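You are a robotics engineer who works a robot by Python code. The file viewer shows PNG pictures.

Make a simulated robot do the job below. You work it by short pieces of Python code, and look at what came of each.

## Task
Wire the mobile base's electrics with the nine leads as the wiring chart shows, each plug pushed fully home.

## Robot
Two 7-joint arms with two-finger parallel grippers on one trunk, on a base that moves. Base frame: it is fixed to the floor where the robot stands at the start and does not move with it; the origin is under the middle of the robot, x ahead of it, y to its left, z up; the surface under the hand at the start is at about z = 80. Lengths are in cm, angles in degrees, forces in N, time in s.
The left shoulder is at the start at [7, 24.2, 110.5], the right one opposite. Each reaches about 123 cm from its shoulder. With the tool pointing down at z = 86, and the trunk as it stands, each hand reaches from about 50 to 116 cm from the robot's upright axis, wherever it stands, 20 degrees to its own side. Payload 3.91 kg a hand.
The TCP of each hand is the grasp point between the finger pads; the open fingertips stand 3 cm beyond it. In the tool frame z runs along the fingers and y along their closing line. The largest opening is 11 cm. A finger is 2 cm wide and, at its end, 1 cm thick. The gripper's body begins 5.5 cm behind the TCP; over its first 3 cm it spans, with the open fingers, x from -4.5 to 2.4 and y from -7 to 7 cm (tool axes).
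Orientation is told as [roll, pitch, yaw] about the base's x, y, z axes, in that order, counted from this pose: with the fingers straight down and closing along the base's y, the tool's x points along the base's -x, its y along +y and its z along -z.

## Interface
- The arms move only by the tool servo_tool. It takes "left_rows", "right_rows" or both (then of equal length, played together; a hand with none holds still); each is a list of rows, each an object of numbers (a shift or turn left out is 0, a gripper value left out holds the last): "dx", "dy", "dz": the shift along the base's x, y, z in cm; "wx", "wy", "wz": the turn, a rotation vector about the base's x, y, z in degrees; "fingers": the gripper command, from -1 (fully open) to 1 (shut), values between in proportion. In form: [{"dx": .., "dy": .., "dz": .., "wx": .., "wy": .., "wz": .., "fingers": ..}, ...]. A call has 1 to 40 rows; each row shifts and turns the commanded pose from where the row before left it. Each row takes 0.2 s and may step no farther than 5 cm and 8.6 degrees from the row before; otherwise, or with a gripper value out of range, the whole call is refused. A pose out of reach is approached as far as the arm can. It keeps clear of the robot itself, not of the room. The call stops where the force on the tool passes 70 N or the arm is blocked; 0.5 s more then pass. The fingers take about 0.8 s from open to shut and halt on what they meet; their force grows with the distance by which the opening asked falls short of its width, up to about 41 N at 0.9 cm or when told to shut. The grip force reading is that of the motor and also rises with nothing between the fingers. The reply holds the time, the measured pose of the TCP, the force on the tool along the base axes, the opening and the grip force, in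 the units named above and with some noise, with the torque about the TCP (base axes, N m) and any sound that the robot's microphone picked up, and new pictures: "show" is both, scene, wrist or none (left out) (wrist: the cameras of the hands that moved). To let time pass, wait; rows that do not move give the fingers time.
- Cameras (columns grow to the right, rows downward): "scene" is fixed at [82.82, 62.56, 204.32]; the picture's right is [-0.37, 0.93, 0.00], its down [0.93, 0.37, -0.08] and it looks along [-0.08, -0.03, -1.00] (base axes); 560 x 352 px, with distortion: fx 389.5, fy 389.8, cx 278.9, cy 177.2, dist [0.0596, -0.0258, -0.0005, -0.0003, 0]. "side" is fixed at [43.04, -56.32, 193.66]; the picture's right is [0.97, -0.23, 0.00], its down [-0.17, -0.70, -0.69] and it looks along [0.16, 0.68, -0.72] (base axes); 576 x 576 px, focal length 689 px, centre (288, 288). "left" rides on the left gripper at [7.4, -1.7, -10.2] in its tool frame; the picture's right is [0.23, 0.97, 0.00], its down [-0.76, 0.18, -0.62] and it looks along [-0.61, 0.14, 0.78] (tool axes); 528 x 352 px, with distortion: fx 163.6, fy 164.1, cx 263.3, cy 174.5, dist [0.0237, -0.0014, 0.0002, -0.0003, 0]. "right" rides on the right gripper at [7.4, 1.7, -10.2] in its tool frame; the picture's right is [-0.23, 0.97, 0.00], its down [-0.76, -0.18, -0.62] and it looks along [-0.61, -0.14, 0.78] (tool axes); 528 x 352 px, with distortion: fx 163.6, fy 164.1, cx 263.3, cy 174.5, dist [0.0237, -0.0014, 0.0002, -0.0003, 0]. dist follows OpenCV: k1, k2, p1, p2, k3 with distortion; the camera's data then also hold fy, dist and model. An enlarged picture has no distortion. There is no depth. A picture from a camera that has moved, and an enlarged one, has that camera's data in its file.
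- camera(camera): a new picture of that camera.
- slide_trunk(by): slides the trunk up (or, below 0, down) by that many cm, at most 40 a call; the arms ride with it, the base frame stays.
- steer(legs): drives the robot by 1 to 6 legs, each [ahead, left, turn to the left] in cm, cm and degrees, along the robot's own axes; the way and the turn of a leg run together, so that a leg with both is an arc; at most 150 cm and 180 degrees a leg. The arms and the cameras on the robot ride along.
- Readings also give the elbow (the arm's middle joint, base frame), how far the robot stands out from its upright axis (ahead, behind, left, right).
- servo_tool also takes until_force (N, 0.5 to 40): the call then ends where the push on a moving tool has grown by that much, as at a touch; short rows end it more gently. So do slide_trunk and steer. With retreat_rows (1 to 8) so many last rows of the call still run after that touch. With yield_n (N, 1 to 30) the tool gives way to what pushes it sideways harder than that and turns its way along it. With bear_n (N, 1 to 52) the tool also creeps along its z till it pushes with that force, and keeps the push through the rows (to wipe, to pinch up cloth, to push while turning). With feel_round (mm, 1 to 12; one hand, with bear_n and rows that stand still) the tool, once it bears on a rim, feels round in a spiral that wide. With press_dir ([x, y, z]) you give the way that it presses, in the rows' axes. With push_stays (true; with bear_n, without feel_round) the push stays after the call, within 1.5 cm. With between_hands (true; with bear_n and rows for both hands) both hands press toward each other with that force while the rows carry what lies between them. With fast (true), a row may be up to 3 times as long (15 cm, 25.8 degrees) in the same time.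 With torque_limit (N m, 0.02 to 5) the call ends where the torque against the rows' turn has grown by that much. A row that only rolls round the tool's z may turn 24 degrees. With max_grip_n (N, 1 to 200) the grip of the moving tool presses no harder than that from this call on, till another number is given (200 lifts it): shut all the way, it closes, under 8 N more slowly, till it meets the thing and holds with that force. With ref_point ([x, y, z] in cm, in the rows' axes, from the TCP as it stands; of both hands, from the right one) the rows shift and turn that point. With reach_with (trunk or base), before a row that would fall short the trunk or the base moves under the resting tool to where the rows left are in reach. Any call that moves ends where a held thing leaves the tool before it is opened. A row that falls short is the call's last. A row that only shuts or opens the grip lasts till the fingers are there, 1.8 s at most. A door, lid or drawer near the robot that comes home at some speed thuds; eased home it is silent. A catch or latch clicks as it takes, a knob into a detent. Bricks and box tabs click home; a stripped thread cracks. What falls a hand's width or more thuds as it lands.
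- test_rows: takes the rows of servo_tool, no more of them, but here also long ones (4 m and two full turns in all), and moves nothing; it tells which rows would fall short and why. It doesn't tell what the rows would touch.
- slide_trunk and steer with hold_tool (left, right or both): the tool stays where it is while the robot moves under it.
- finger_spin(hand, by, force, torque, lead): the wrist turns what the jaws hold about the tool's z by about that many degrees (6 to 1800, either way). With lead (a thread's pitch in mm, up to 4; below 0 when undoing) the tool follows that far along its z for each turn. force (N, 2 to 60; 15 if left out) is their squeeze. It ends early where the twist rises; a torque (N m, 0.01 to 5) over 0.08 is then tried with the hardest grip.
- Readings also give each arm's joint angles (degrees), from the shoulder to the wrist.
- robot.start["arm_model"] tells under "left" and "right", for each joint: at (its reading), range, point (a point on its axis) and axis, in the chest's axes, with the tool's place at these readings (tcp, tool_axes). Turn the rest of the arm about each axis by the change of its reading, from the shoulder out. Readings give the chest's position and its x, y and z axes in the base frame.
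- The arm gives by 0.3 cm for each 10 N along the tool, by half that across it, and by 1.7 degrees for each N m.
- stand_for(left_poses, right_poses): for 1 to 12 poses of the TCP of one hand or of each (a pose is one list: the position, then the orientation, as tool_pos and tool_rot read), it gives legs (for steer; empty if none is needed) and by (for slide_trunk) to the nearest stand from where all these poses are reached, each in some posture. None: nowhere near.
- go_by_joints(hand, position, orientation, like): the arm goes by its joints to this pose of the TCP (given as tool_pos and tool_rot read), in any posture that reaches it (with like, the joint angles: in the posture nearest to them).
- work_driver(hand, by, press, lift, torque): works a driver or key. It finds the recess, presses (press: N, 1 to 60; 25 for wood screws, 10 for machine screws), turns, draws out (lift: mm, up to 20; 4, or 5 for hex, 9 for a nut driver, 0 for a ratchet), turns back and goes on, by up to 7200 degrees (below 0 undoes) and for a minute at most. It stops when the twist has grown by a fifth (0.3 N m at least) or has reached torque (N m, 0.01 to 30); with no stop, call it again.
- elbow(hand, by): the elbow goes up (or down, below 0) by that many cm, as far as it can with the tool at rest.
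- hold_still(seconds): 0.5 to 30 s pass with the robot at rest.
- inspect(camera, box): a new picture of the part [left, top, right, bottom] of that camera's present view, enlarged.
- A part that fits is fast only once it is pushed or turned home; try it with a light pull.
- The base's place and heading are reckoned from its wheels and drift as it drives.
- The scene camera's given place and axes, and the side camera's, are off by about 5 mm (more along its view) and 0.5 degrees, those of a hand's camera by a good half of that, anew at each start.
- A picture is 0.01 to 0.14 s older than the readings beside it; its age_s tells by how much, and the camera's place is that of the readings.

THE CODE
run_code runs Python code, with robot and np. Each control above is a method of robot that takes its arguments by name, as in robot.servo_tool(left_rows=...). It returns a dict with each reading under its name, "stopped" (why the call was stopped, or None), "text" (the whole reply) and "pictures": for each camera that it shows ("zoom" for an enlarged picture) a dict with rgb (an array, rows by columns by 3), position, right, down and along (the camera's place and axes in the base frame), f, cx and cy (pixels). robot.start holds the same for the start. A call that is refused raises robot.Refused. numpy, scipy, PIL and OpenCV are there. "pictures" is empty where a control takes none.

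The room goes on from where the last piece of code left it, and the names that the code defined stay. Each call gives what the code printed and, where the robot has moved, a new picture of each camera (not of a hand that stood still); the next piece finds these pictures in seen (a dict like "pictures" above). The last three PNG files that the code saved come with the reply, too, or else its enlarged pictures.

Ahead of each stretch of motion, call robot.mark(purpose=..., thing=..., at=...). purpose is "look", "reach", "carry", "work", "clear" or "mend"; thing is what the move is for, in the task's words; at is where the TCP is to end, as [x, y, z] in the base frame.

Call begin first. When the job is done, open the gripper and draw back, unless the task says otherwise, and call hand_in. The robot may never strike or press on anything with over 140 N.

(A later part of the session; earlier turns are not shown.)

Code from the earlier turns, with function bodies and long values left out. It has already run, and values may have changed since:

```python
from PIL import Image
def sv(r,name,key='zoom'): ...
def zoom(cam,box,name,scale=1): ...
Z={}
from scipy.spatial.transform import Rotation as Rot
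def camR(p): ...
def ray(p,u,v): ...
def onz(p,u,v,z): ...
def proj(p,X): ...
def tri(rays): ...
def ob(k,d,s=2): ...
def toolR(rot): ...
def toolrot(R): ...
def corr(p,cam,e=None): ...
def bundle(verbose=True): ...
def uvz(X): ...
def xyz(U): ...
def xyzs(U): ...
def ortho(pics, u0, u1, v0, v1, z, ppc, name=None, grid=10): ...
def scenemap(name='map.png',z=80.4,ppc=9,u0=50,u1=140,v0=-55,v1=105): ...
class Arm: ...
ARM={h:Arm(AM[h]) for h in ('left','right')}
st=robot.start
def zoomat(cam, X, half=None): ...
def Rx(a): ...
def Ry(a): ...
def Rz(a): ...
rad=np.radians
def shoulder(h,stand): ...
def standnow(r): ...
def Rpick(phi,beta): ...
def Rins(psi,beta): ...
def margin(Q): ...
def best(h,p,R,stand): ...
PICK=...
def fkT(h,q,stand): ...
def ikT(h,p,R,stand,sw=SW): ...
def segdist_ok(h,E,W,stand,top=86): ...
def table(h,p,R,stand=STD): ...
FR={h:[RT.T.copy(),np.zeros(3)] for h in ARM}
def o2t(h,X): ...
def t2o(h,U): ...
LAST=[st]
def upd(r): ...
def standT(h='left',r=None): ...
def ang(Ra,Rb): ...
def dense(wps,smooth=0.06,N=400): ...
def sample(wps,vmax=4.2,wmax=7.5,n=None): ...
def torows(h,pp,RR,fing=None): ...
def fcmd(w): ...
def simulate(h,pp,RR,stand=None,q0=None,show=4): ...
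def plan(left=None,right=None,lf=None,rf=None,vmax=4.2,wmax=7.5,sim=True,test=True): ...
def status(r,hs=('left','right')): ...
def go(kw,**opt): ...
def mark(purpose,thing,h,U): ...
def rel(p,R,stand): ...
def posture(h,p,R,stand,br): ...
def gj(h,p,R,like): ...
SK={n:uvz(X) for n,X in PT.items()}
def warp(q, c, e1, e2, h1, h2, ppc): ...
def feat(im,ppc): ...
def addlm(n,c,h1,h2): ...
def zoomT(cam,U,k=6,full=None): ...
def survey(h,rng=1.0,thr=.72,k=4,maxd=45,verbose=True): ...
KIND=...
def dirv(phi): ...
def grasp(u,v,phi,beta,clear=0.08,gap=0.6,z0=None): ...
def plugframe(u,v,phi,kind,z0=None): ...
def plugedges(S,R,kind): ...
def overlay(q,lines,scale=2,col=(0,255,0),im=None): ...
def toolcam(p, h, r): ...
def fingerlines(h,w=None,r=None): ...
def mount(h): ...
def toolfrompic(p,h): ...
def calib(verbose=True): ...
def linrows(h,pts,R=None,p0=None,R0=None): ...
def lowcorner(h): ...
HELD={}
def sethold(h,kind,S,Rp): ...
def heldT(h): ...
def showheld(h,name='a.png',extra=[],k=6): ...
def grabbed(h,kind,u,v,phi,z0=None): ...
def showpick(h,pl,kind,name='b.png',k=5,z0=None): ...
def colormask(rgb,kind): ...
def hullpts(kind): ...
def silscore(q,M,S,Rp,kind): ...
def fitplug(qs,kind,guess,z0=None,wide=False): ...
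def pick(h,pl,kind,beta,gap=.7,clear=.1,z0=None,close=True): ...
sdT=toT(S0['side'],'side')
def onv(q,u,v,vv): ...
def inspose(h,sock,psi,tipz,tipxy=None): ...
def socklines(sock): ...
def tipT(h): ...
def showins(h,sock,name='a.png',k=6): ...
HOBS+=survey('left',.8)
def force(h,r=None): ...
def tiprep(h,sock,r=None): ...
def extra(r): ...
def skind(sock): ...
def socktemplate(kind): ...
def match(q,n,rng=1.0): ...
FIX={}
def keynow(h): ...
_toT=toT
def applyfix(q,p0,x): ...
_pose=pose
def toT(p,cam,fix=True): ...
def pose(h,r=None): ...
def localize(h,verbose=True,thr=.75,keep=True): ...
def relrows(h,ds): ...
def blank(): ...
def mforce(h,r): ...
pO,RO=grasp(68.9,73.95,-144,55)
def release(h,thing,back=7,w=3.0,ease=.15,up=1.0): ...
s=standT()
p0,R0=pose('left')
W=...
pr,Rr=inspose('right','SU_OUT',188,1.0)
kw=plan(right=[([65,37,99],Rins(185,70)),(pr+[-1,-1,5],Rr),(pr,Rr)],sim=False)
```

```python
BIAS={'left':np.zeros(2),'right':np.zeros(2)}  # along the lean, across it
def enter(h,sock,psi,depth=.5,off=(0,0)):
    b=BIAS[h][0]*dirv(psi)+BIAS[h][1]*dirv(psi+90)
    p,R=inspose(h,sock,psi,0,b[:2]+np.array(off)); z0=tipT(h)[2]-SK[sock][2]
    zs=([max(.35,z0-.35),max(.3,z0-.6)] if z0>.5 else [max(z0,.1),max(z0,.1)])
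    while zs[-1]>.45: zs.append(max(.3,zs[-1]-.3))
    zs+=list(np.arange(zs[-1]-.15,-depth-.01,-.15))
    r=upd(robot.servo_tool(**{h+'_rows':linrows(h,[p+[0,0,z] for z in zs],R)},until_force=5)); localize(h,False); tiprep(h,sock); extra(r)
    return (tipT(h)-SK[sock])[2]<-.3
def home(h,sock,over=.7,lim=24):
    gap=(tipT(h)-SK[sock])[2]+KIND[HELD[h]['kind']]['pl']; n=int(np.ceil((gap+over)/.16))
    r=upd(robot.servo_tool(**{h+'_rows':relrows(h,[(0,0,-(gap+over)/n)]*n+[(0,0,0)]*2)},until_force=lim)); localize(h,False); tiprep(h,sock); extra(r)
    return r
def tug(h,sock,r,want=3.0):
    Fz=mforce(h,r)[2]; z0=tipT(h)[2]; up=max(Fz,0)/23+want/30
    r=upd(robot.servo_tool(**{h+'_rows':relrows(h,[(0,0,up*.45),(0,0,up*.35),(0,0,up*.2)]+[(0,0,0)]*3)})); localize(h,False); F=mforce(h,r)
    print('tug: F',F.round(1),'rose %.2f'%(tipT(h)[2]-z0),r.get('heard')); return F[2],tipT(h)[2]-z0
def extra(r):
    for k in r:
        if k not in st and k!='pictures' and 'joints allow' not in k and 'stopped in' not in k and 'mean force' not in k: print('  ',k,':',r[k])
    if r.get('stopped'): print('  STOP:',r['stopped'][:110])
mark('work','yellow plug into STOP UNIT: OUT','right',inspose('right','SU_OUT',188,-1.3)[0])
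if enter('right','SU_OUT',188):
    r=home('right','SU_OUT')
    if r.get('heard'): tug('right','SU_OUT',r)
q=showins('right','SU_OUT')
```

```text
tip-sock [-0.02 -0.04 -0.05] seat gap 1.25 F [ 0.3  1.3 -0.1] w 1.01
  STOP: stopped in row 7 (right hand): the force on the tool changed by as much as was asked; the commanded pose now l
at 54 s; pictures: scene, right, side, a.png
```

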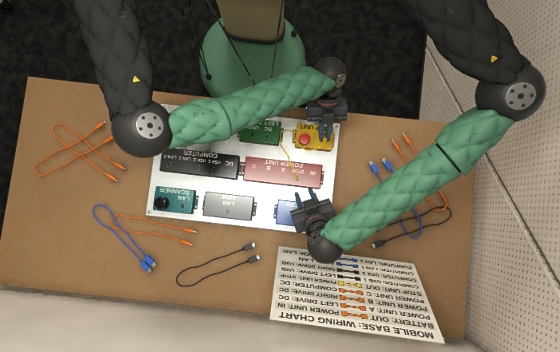

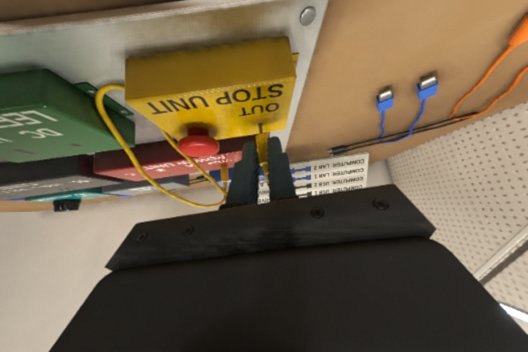

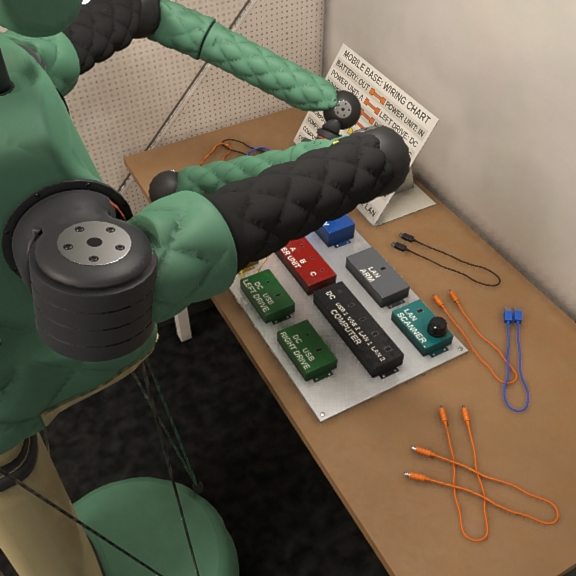

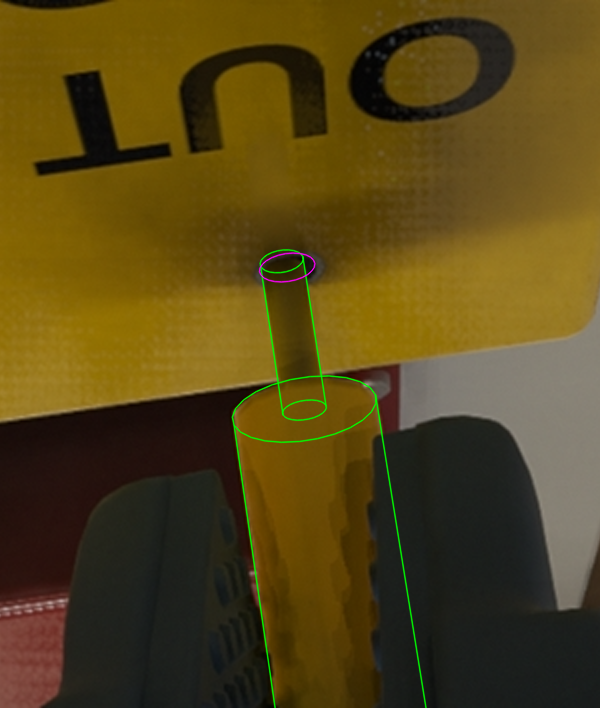

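```python
def feel(h,sock,mm=2.5,N=16,shift=None):
    if shift is not None: upd(robot.servo_tool(**{h+'_rows':relrows(h,[shift])}))
    r=upd(robot.servo_tool(**{h+'_rows':[dict(dx=0,dy=0,dz=0)]*3},bear_n=N,feel_round=mm,press_dir=[0,0,-1])); localize(h,False); tiprep(h,sock); extra(r); return r
r=feel('right','SU_OUT'); q=showins('right','SU_OUT')
```

```text
tip-sock [ 0.01  0.02 -1.29] seat gap 0.01 F [-0.  -0.4  0.9] w 1.01
   the right tool went since the first touch : [-0.14, 0.0, -1.35]
   heard : snap
  STOP: stopped in row 3 (right hand): it sank and bears again, or is held from two sides; the commanded pose is now t
at 58 s; pictures: scene, right, side, a.png
```

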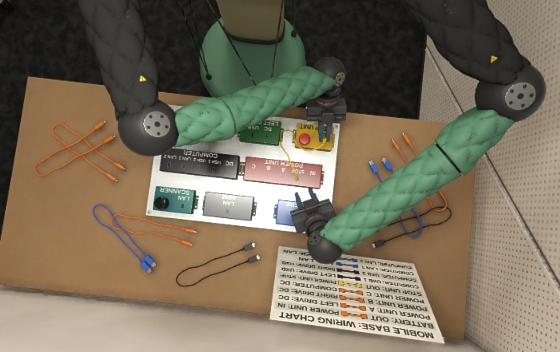

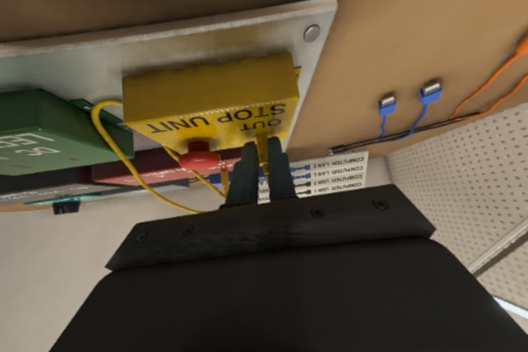

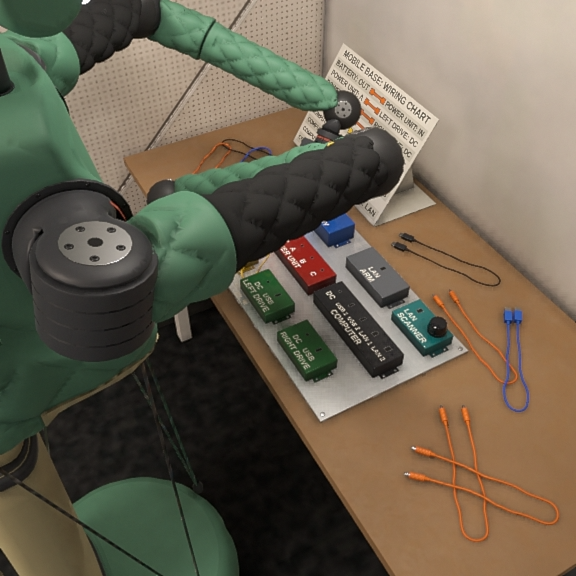

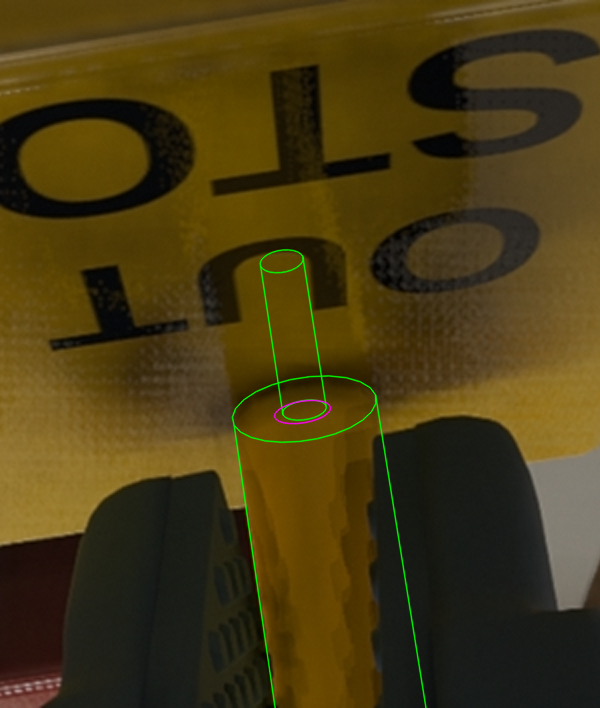

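```python
Fz,rose=tug('right','SU_OUT',r)
if Fz<-1.5 and rose<.1: r=release('right','yellow plug',back=6,up=2.5,ease=.1)
s=standT(); s[1]=4
p0,R0=pose('left')
W=[(p0+[0,-11,0],R0),(np.array([90,54,103.]),Rpick(95,-12)),(np.array([79,71,99.]),Rpick(170,25)),(pO+[0,0,9],RO),(pO+[0,0,3.5],RO)]
simulate('left',*sample(W),s)
for h,ps in [('left',['oL1','bL1','kL2']),('right',['kF1','oF1','bR1','oA1','oB1'])]:
    for n in ps:
        u,v,ph=PICK[n]; print(' ',n,table(h,np.array([u,v,82.5]),Rpick(ph,55),s))
for n in ['RD_USB','C_LAN2','SC_LAN']: print(n,table('right',SK[n]+[0,0,4],Rins(90,55),s))
Z['t']=zoom('scene',[215,70,345,200],'a.png',1.5)
```

```text
tug: F [ 1.   0.5 -9.4] rose 0.15 None
  left 0 [  75   50 -101   90  116  -87 -120] elb [ 68  67 128] m28 
  left 4 [  78   60 -100   98  111  -78 -101] elb [ 61  73 131] m37 
  left 8 [  83   71 -101  105  101  -70  -75] elb [ 53  78 135] m38 
  left 12 [  83   80 -100  108   91  -67  -49] elb [ 45  81 136] m35 
  left 16 [ 76  83 -94 108  84 -77 -23] elb [ 42  81 135] m36 
  left 20 [ 61  83 -81 103  83 -90  -1] elb [ 41  81 134] m24 
  left 24 [ 62  82 -86  95  94 -99  16] elb [ 42  81 133] m15 
  left 28 [  66   81  -97   84  114 -103   27] elb [ 43  81 133] m11 
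  left 32 [  68   75 -111   73  124  -97   24] elb [ 47  79 130] m17 
  oL1  | m 22 sw 128 [-132..140 n27] [  67   74 -115   74  126  -92   23] | m 21 sw-108 [-132..140 n27] [ 74  12 126  74  54  92 136]
  bL1  | m 23 sw 128 [-132..140 n25] [  72   65 -120   68  133  -92   26] | m 19 sw 124 [-132..140 n25] [  67   66 -112   68  -50   94 -152]
  kL2  | m 44 sw  72 [-132..144 n44] [ 28  52 -31  54 119 -69  84] | m 52 sw  92 [-132..144 n51] [  39   59  -58   54  -40   62 -102]
  kF1  | m 17 sw -80 [-104..4 n28] [ 62  -6 -90  31 133 -68  78] | m 17 sw -80 [-136..4 n36] [  62   -6  -90   31  -47   68 -102]
  oF1  | m 48 sw -80 [-136..16 n21] [ 56  26 -86  75 115 -33 113] | m 48 sw -84 [-136..16 n25] [ 59  26 -90  75 -60  31 -69]
  bR1  | m 29 sw-112 [-136..-48 n23] [  75   27 -118   73  -97   -2    2] | m 53 sw -88 [-108..-48 n16] [ 60  30 -91  73 -97  13 -16]
  oA1  | m 43 sw -92 [-128..-40 n23] [ 47  54 -83  97 120 -70  75] | m 47 sw-100 [-132..-40 n24] [  57   54  -96   97  -53   65 -109]
  oB1  | m 37 sw -56 [-128..-4 n32] [  7  42 -31 107  75 -44 134] | m 37 sw-104 [-128..-4 n32] [  60   57 -105  107  -88    5  -35]
RD_USB  | m  8 sw-119 [-136..-88 n13] [  91   -1 -132  107   89  -83 -163] | m 21 sw-108 [-136..-88 n13] [  83    5 -124  107  -98   93   16]
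C_LAN2  | m  0 sw -80 [] [  63   20  -95  100   57 -115  172] | m 23 sw-112 [-136..-88 n13] [  86   12 -124  100 -100   92    2]
SC_LAN  | m  8 sw -88 [-136..-84 n8] [  70   10 -100   79   62 -107  163] | m 23 sw-112 [-136..-84 n14] [  83    5 -121   79  -99   92  -12]
at 59 s; pictures: scene, side, a.png
```

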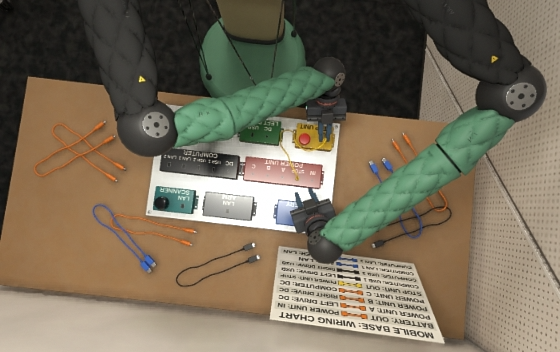

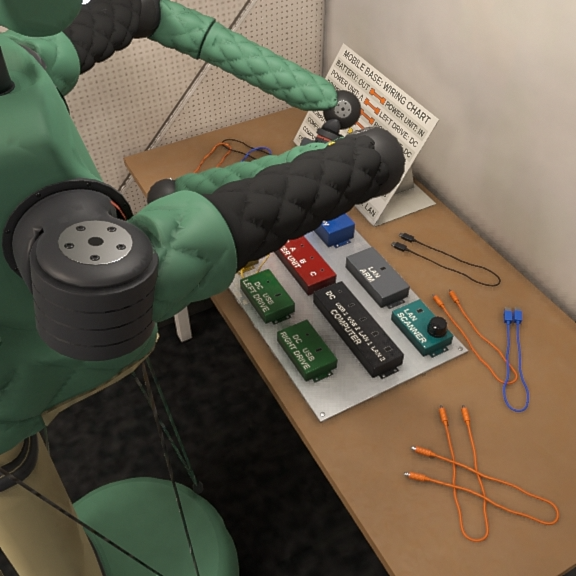

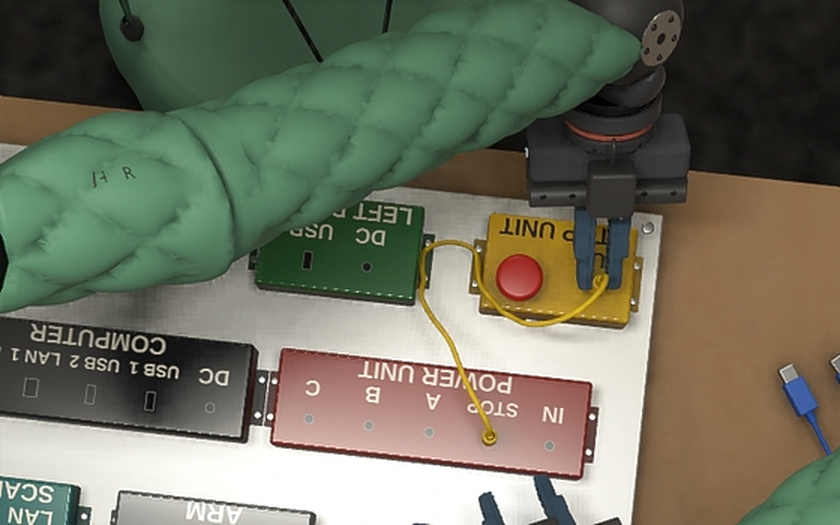

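```python
tiprep('right','SU_OUT')
r=upd(robot.servo_tool(right_rows=relrows('right',[(0,0,-.2),(0,0,-.2),(0,0,-.15),(0,0,0),(0,0,0),(0,0,0)]))); localize('right'); tiprep('right','SU_OUT'); extra(r); print(mforce('right',r))
q=showins('right','SU_OUT')
```

```text
tip-sock [-0.08  0.01 -1.14] seat gap 0.16 F [ 0.7  1.6 -9.9] w 1.01
loc right [ 0.03 -0.26 -0.01 -0.    0.03  0.04] reading [ 0.02 -0.02 -0.1 ] SU_OUT.t:0.1
tip-sock [-0.04  0.01 -1.15] seat gap 0.15 F [ 0.5 -4.3  7.3] w 1.01
[ 0.15287859 -4.51091212  6.84      ]
at 61 s; pictures: scene, side, a.png
```

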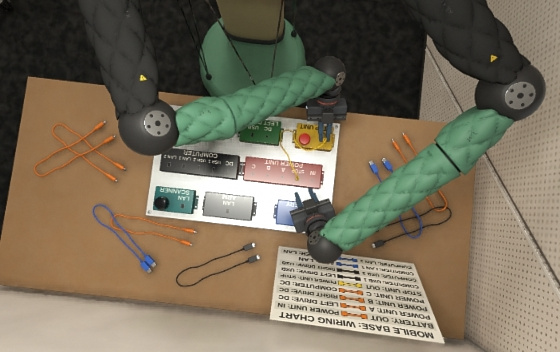

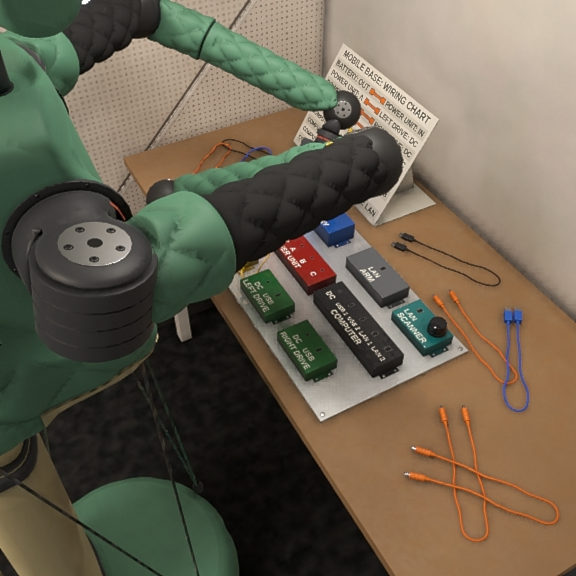

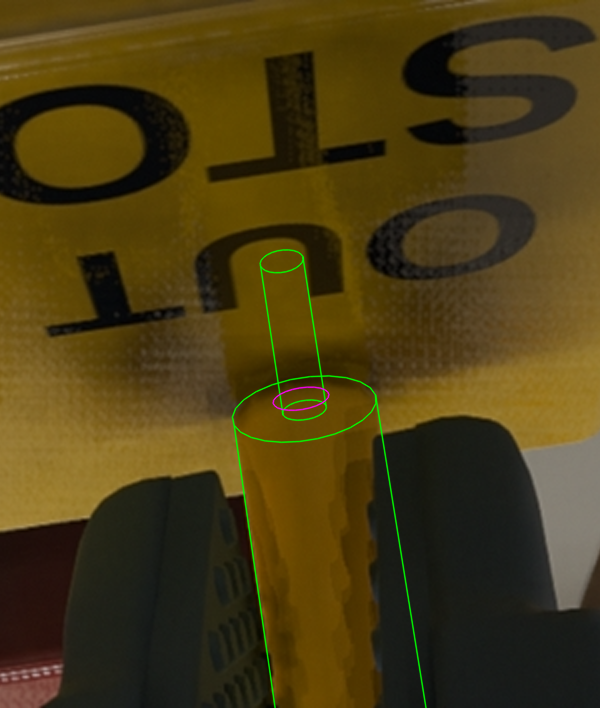

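```python
r=upd(robot.servo_tool(right_rows=relrows('right',[(0,.05,-.2),(0,.05,-.2),(0,0,-.15),(0,0,0),(0,0,0),(0,0,0)]))); localize('right'); tiprep('right','SU_OUT'); extra(r); print(mforce('right',r))
q=showins('right','SU_OUT')
```

```text
loc right [ 0.07 -0.24 -0.14  0.01 -0.1  -0.05] reading [ 0.21 -0.07 -0.01] SU_OUT.t:0.1
tip-sock [ 0.06  0.04 -1.3 ] seat gap -0.00 F [ 2.3 -8.3 19.9] w 1.01
[ 2.10783398 -7.21391959 19.85      ]
at 62 s; pictures: scene, side, a.png
```

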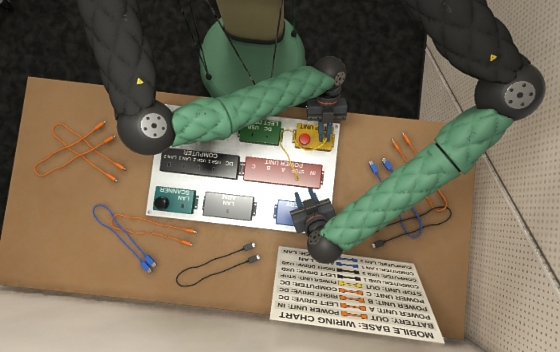

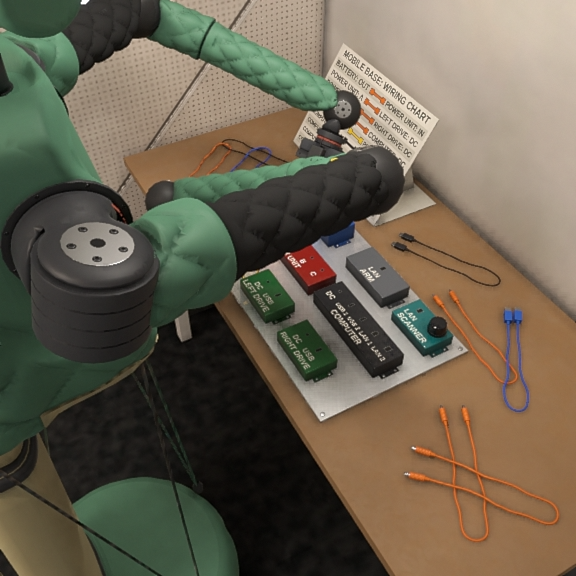

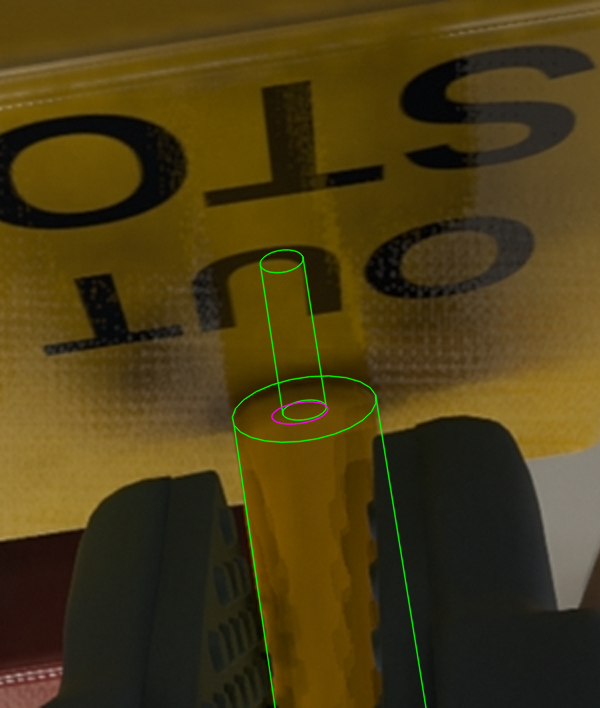

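```python
r=upd(robot.servo_tool(right_rows=relrows('right',[(0,-.05,.28),(0,-.05,.24)])))
print(force('right'))
r=release('right','yellow plug',back=5,up=4,ease=0)
Z['t']=zoom('side',[205,195,305,295],'a.png',1.3)
```

```text
[ 0.5384579 -4.0877944  7.7      ]
right p [68.69 47.67 95.26] F [ 1.3 -0.2 -1.2] w 3.01 gf 0.0 q [  80  -15 -118  110 -145   96  -52] elb [ 83.   8. 128.]
   right joints allow a turn about the tool's z of : [240.0, -130.0]
at 65 s; pictures: scene, right, side, a.png
```

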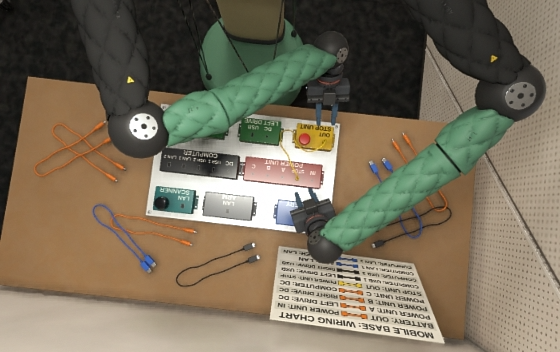

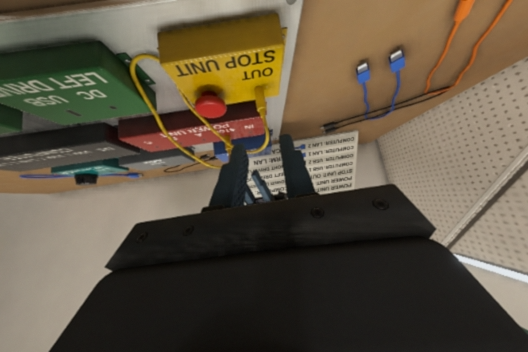

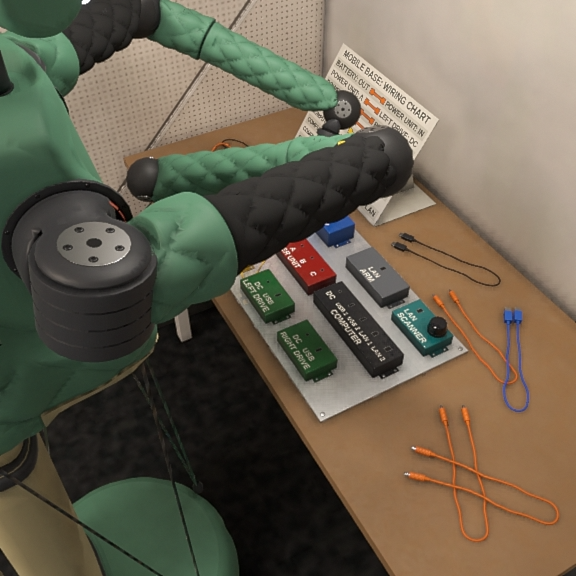

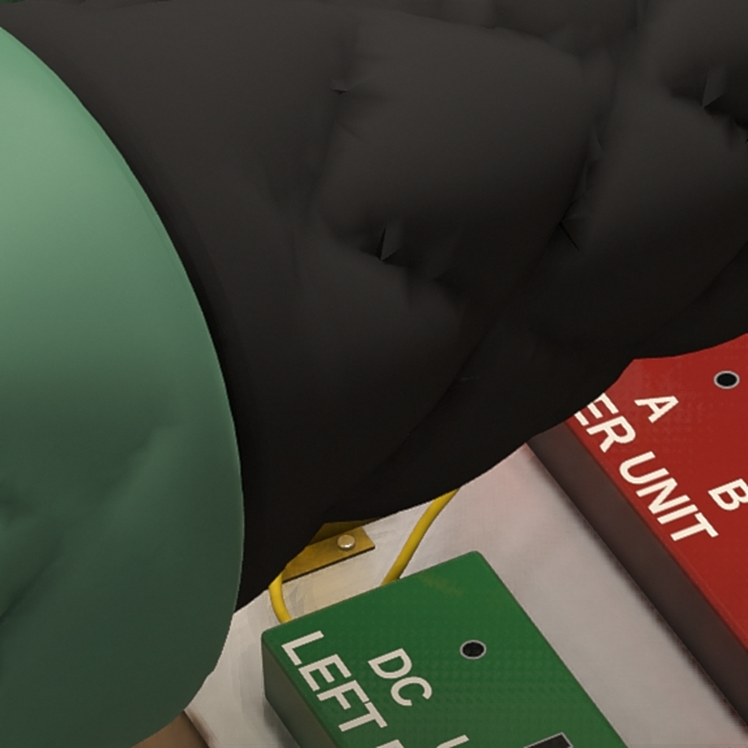

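```python
mark('reach','orange lead on the left','left',pO)
r=robot.steer(legs=[[0,-11,0]],hold_tool='left'); status(r); print(standT())
HOLD=list(HOBS); HOBS.clear()
def redrift(hs=('left','right')):
    xs=[]
    for h in hs:
        o=localize(h,keep=False)
        if len(o)>=3: xs.append(FIX[keynow(h)][:3].copy())
    return xs
print(redrift()); blank()
```

```text
left p [92.74 44.51 94.01] F [ 0.4 -0.6  0.5] w 2.98 gf 0.1 q [  75   58 -100   90  114  -90 -127] elb [ 63.  72. 130.]
right p [68.63 36.75 95.26] F [0.8 0.2 0.4] w 3.01 gf 0.0 q [  80  -15 -118  110 -145   96  -52] elb [ 83.  -3. 128.]
[ 2.55495523e+01  4.33853982e+00 -1.15618385e-01  1.38104965e+02]
loc left [-0.08 -0.17 -0.09  0.07  0.06 -0.14] reading [-0.09  0.13  0.05] ARM_LAN.t:0.3 B_OUT.t:0.7 C_DC.t:0.2 LD_DC.t:0.7 P_A.t:0.2 P_B.t:0.3 P_C.t:0.4 P_IN.t:0.1 P_STOP.t:0.3 B_OUT:0.4 C_DC:0.6 LD_DC:0.1 P_A:0.8 P_B:0.7 P_C:0.3
loc right [ 0.05 -0.21 -0.13 -0.01 -0.03  0.18] reading [ 0.04  0.06 -0.13] C_DC.t:0.3 C_USB1.t:0.3 LD_DC.t:0.9 LD_USB.t:1.2 P_A.t:0.6 P_B.t:0.7 P_C.t:0.7 P_IN.t:0.4 P_STOP.t:0.5 SU_OUT.t:1.2 C_DC:0.7 C_USB1:0.7 LD_DC:0.8 LD_USB:0.5 P_A:0.3 P_B:0.3 P_C:0.1 P_IN:0.6 RD_DC:0.5
[array([-0.07941024, -0.16539295, -0.08621481]), array([ 0.04823141, -0.20588613, -0.13482085])]
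at 67 s; pictures: scene, right, side, z.png
```

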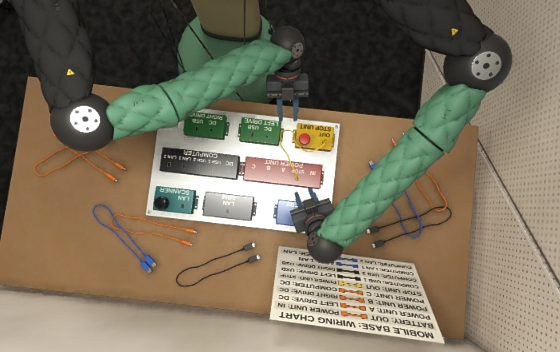

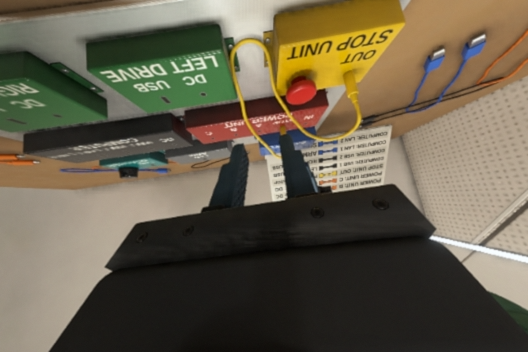

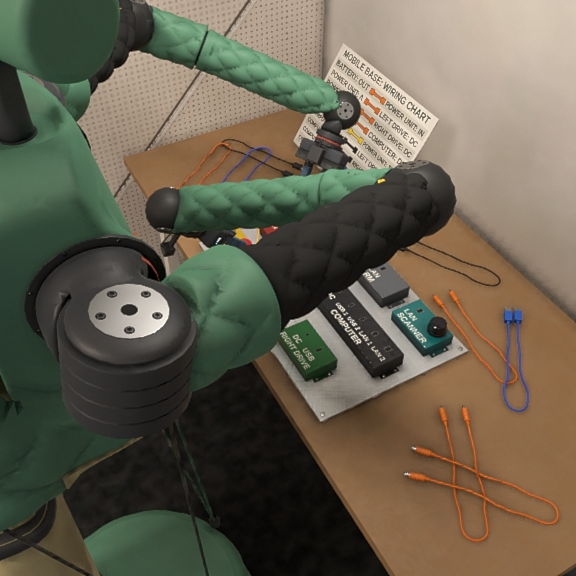

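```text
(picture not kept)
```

```python
FR['left'][1]=FR['left'][1]+[-.03,-.13,0]; FR['right'][1]=FR['right'][1]+[.06,-.21,0]; FIX.clear()
def pose(h,r=None):
    p,R=_pose(h); k=keynow(h)
    if k not in FIX:
        pr=o2t(h,LAST[0][h+'_tool_pos'])-p; rr=np.degrees(Rot.from_matrix(FR[h][0]@toolR(LAST[0][h+'_tool_rot'])@R.T).as_rotvec()); FIX[k]=np.r_[pr,rr]/2
    x=FIX[k]; return p+x[:3],Rot.from_rotvec(rad(x[3:])).as_matrix()@R
def toT(p,cam,fix=True):
    q=_toT(p,cam)
    if fix and cam in ARM:
        if keynow(cam) in FIX: q=applyfix(q,_pose(cam)[0],FIX[keynow(cam)])
    return q
KIND['o'].update(w=1.2,t=1.2,L=2.75,pl=1.0)
def fitfixed(kind,g,cams=('scene',),wide=False,z0=None,tiles=None):
    S,_=plugframe(*g,kind,z0); qs=[toT(zoomT(c,S-1.4*dirv(g[2])),c) for c in cams]; pl=fitplug(qs,kind,g,z0=z0,wide=wide)
    if tiles is not None:
        for q in qs:
            S,Rp=plugframe(*pl,kind,z0); im=overlay(q,plugedges(S,Rp,kind),scale=3); c=(proj(q,S-Rp[:,2])[0]*3).astype(int)
            c=np.clip(c,190,[im.shape[1]-190,im.shape[0]-190]); tiles.append(im[c[1]-190:c[1]+190,c[0]-190:c[0]+190])
    return pl
tl=[]
oL1=fitfixed('o',(68.75,73.85,-144),tiles=tl); print(oL1)
bR1=(117.55,-0.15,51.); bR2=(119.5,-1.15,50.)
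S,_=plugframe(*bR1,'b')
for c in('scene','side'):
    q=toT(zoomT(c,S),c); im=overlay(q,plugedges(*plugframe(*bR1,'b'),'b')+plugedges(*plugframe(*bR2,'b'),'b'),scale=3); cc=(proj(q,S-dirv(51)*.5)[0]*3).astype(int); tl.append(im[cc[1]-190:cc[1]+190,cc[0]-190:cc[0]+190])
Image.fromarray(np.hstack(tl)).save('a.png')
pO,RO=grasp(*oL1,55,gap=.7); pB,RB=grasp(*bR1,55,gap=.7); pB=pB-2.1*dirv(51)
p0,R0=pose('right')
kw=plan(left=[([91,56,103],Rpick(95,-12)),([79,71,99],Rpick(170,25)),(pO+[0,0,9],RO),(pO+[0,0,3.5],RO)],
        right=[([74,26,103],Rpick(160,-25)),([95,4,102],Rpick(95,15)),(pB+[-1,-1,9],RB),(pB+[0,0,3.5],RB)],lf=fcmd(2.9),rf=fcmd(1.3))
```

```text
(67.97, 74.24, -141.9)
  left 0 [  75   57 -100   88  115  -91 -128] elb [ 64  72 129] m24 
  left 4 [  79   64 -102   95  112  -80 -108] elb [ 58  75 132] m34 
  left 8 [  86   72 -106  103  104  -70  -81] elb [ 52  79 136] m41 
  left 12 [  91   79 -109  107   93  -66  -52] elb [ 46  81 137] m37 
  left 16 [  88   82 -107  107   85  -74  -25] elb [ 43  81 137] m36 
  left 20 [ 76  83 -96 105  84 -87  -3] elb [ 42  82 135] m27 
  left 24 [ 65  83 -88  98  91 -97  15] elb [ 42  82 134] m17 
  left 28 [  73   83 -104   88  111 -101   26] elb [ 42  82 134] m14 
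  left 32 [  69   77 -112   76  125  -97   25] elb [ 46  80 131] m18 
  left 33 [  71   76 -115   75  126  -95   24] elb [ 47  80 131] m19 
  right 0 [  78  -14 -117  109 -146   96  -55] elb [ 82  -4 126] m9 
  right 4 [  81   -7 -109  113 -130   99  -48] elb [ 85 -10 129] m15 
  right 8 [  85    4 -106  115 -115   92  -38] elb [ 86 -20 133] m22 
  right 12 [  79   16  -98  114 -110   90  -33] elb [ 84 -32 128] m25 
  right 16 [  78   27  -95  111 -103   79  -26] elb [ 81 -41 128] m32 
  right 20 [ 76  35 -93 105 -97  67 -23] elb [ 77 -48 127] m38 
  right 24 [ 72  41 -91 101 -99  49 -17] elb [ 73 -53 125] m42 
  right 28 [  66   43  -89   96 -107   28   -4] elb [ 71 -54 121] m48 
  right 32 [  59   38  -87   84 -108   17   -7] elb [ 71 -50 115] m55 
  right 33 [  58   37  -87   83 -107   16   -8] elb [ 71 -50 114] m56 
rows 33
test: every row is in reach
at 67 s; pictures: scene, side, a.png
```

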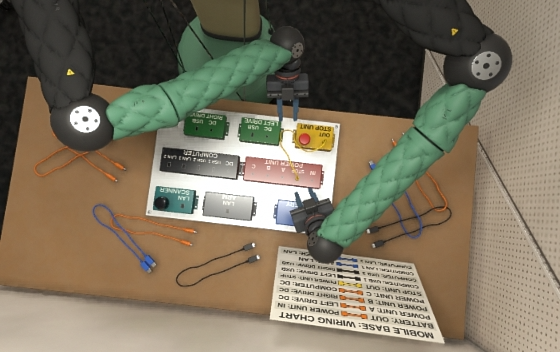

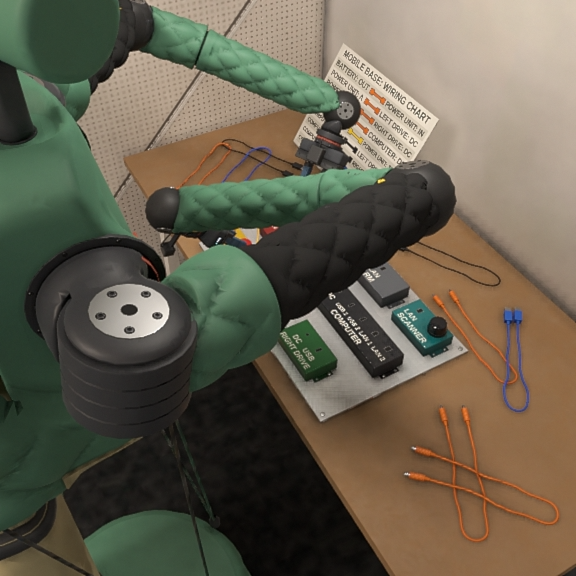

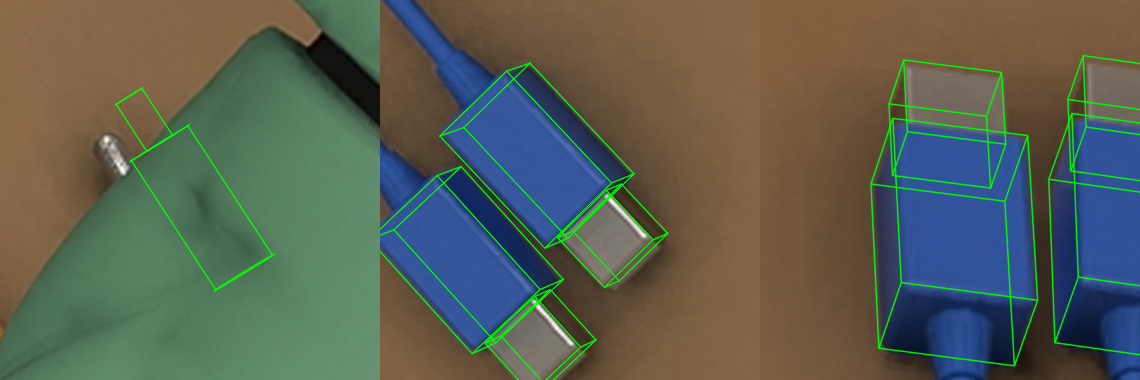

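```python
oL1=(68.75,73.85,-144.); pO,RO=grasp(*oL1,55,gap=.7)
mark('reach','orange lead on the left','left',pO)
kw=plan(left=[([91,56,103],Rpick(95,-12)),([79,71,99],Rpick(170,25)),(pO+[0,0,9],RO),(pO+[0,0,3.5],RO)],
        right=[([74,26,103],Rpick(160,-25)),([95,4,102],Rpick(95,15)),(pB+[-1,-1,9],RB),(pB+[0,0,3.5],RB)],lf=fcmd(2.9),rf=fcmd(1.3),sim=False,test=False)
r=go(kw)
def lookpick(h,g,kind,name='b.png',wide=False,z0=None,extra=[]):
    localize(h,False); S,Rp=plugframe(*g,kind,z0); q=toT(zoomT(h,S-Rp[:,2],4.5),h); pl=fitplug(q,kind,g,z0=z0,wide=wide); print('plug',pl,'was',g)
    im=overlay(q,plugedges(*plugframe(*pl,kind,z0),kind)+extra,scale=1.5); Image.fromarray(im[:,130:660]).save(name); return pl
oL1=lookpick('left',oL1,'o','a.png'); x=lookpick('right',bR1,'b','b.png')
```

```text
rows 32
left p [71.74 76.08 86.2 ] F [0.7 0.1 0.9] w 2.98 gf 0.0 q [  67   77 -110   76  124  -96   24] elb [ 46.  80. 131.]
right p [113.95  -4.71  86.13] F [ 0.8  0.3 -0.9] w 1.32 gf 0.0 q [  45   35  -66   85 -112   27  -16] elb [ 66. -49. 107.]
   left joints allow a turn about the tool's z of : [190.0, -150.0]
   right joints allow a turn about the tool's z of : [230.0, -240.0]
plug (68.72, 73.93, -142.7) was (68.75, 73.85, -144.0)
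plug (117.66, -0.22, 51.1) was (117.55, -0.15, 51.0)
at 74 s; pictures: scene, right, left, side, a.png, b.png
```

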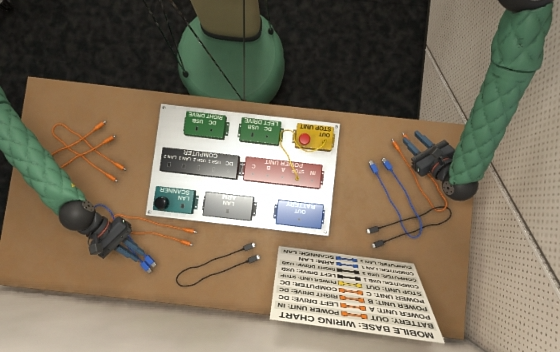

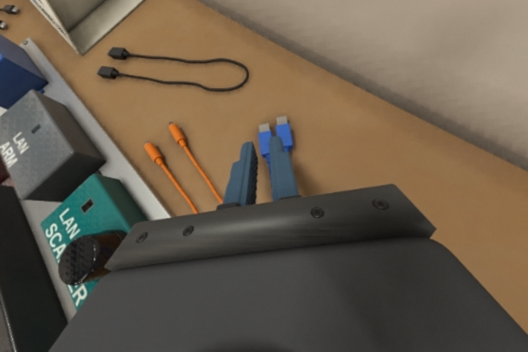

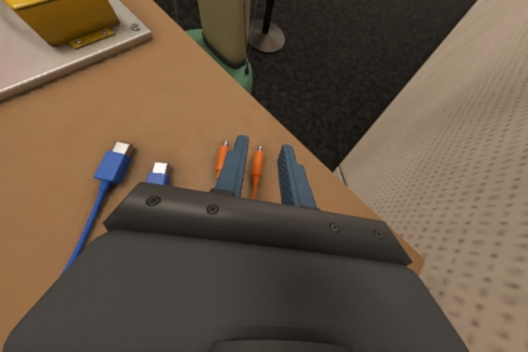

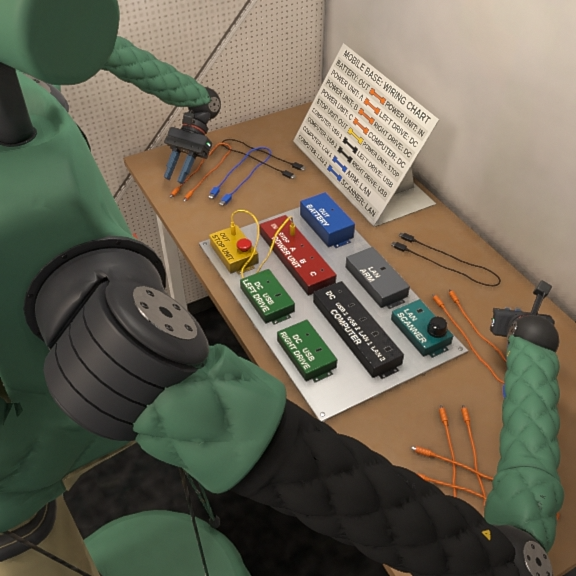

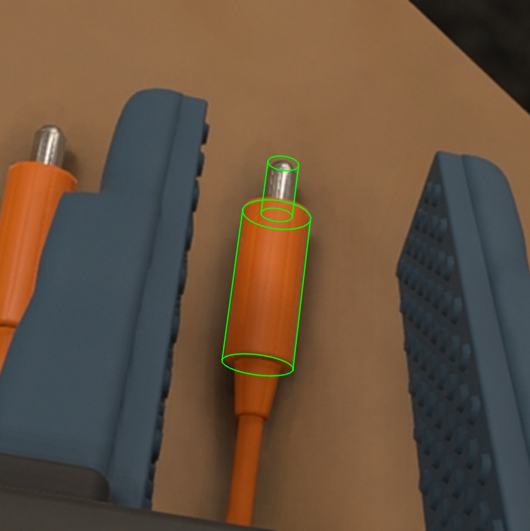

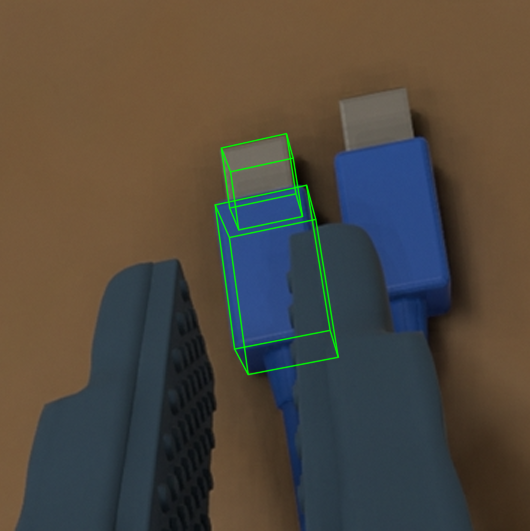

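```python
mark('reach','orange lead on the left, first plug','left',pO)
pick('left',oL1,'o',55); showheld('left','a.png')
bR1=(117.62,-0.2,51.1); pB,RB=grasp(*bR1,55,gap=.7,clear=.15); d=dirv(bR1[2])
mark('reach','blue lead on the right, first plug','right',pB)
pp,RR=sample([pose('right'),(pB-2.1*d+[0,0,.1],RB)],vmax=1.2); rows=torows('right',pp,RR)
r=upd(robot.servo_tool(right_rows=rows)); print(force('right').round(1),lowcorner('right').round(2))
if np.linalg.norm(force('right'))<3:
    rows=relrows('right',[(0,0,0),(0,0,0),(0,0,0),.5*d,.7*d]); rows[0]['fingers']=fcmd(4.2); rows[2]['fingers']=fcmd(2.3)
    r=robot.servo_tool(right_rows=rows); status(r,['right'])
x=lookpick('right',bR1,'b','b.png')
```

```text
pre [-0.05  0.06  0.13] [0.2 0.7 0.2]
left p [71.62 76.15 82.66] F [ 0.7 -0.2 -0.3] w 1.0 gf 40.6 q [  64   74 -110   72  125  -94   23] elb [ 48.  79. 129.]
   left joints allow a turn about the tool's z of : [190.0, -150.0]
err [-0.07 -0.04  0.02] corner [70.13 75.   80.12]
[0.6 0.6 0.2] [114.98  -3.    80.36]
right p [114.56  -3.64  82.85] F [ 0.5 -0.1  0.3] w 2.32 gf 0.0 q [  44   33  -67   80 -111   25  -19] elb [ 66. -47. 105.]
   right joints allow a turn about the tool's z of : [230.0, -230.0]
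plug (117.71, -0.26, 51.0) was (117.62, -0.2, 51.1)
at 81 s; pictures: scene, right, left, side, a.png, b.png
```

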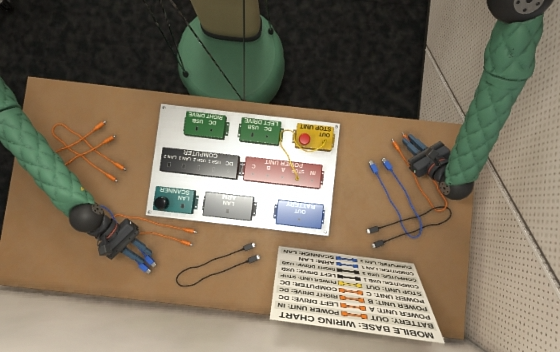

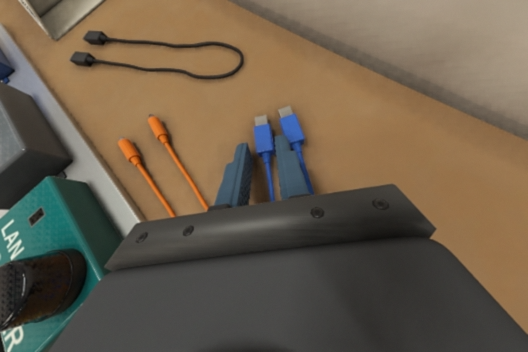

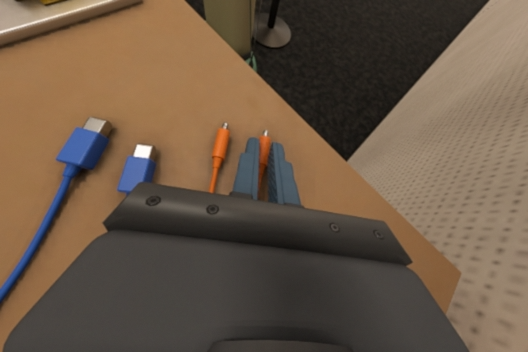

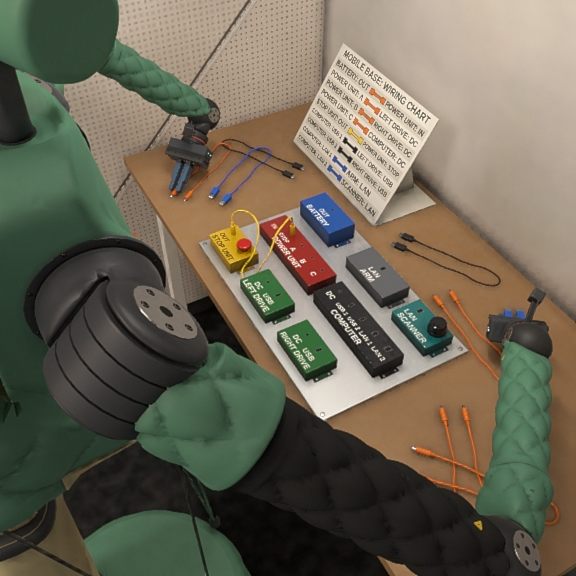

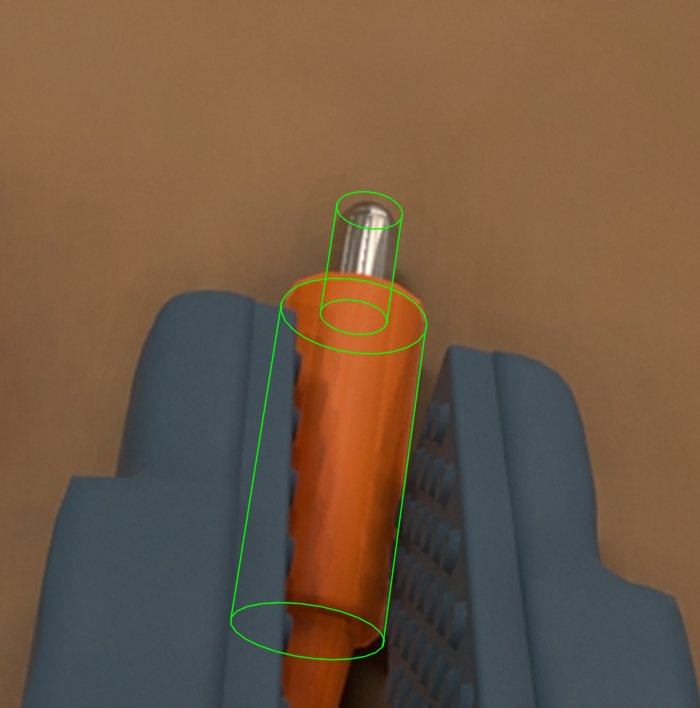

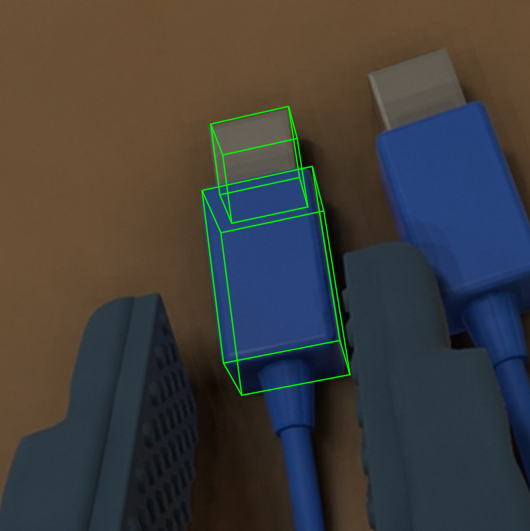

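```python
bR1=x; pB,RB=grasp(*bR1,55,gap=.7,clear=.1); p0,_=pose('right')
rows=linrows('right',[p0+(pB-p0)*.6,pB,pB,pB],RB); rows[3]['fingers']=1
r=robot.servo_tool(right_rows=rows); status(r,['right']); print(lowcorner('right').round(2),(pose('right')[0]-pB).round(2))
grabbed('right','b',*bR1); showheld('right','a.png')
p,R=inspose('right','C_LAN2',90,1.0); p0,R0=pose('right')
kw=plan(right=[(p0+[-.5,0,6],R0),([101,0,99],Rpick(72,12)),(p+[0,0,5],R),(p,R)],test=False)
```

```text
right p [115.34  -3.04  82.69] F [ 0.8 -0.1  1.1] w 1.49 gf 41.1 q [  44   32  -67   79 -110   25  -20] elb [ 67. -46. 105.]
   left_mean force : [0.16, 0.29, 0.2]
   right_mean force : [-0.04, 0.11, 0.17]
   right joints allow a turn about the tool's z of : [230.0, -230.0]
[116.53  -1.57  80.16] [-0.02  0.12  0.05]
  right 0 [  45   31  -67   77 -108   25  -22] elb [ 67 -45 105] m53 
  right 4 [  51   36  -68   91 -114   41  -10] elb [ 68 -49 111] m49 
  right 8 [  64   36  -79   98 -109   67   -9] elb [ 74 -49 119] m45 
  right 12 [  74   29  -92  103 -107   89   -3] elb [ 79 -43 125] m26 
  right 16 [  86   16 -114  104 -100   99    2] elb [ 85 -32 133] m16 
  right 19 [  85   11 -122  100 -100   94    3] elb [ 85 -28 132] m21 
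rows 19
at 82 s; pictures: scene, right, side, a.png
```

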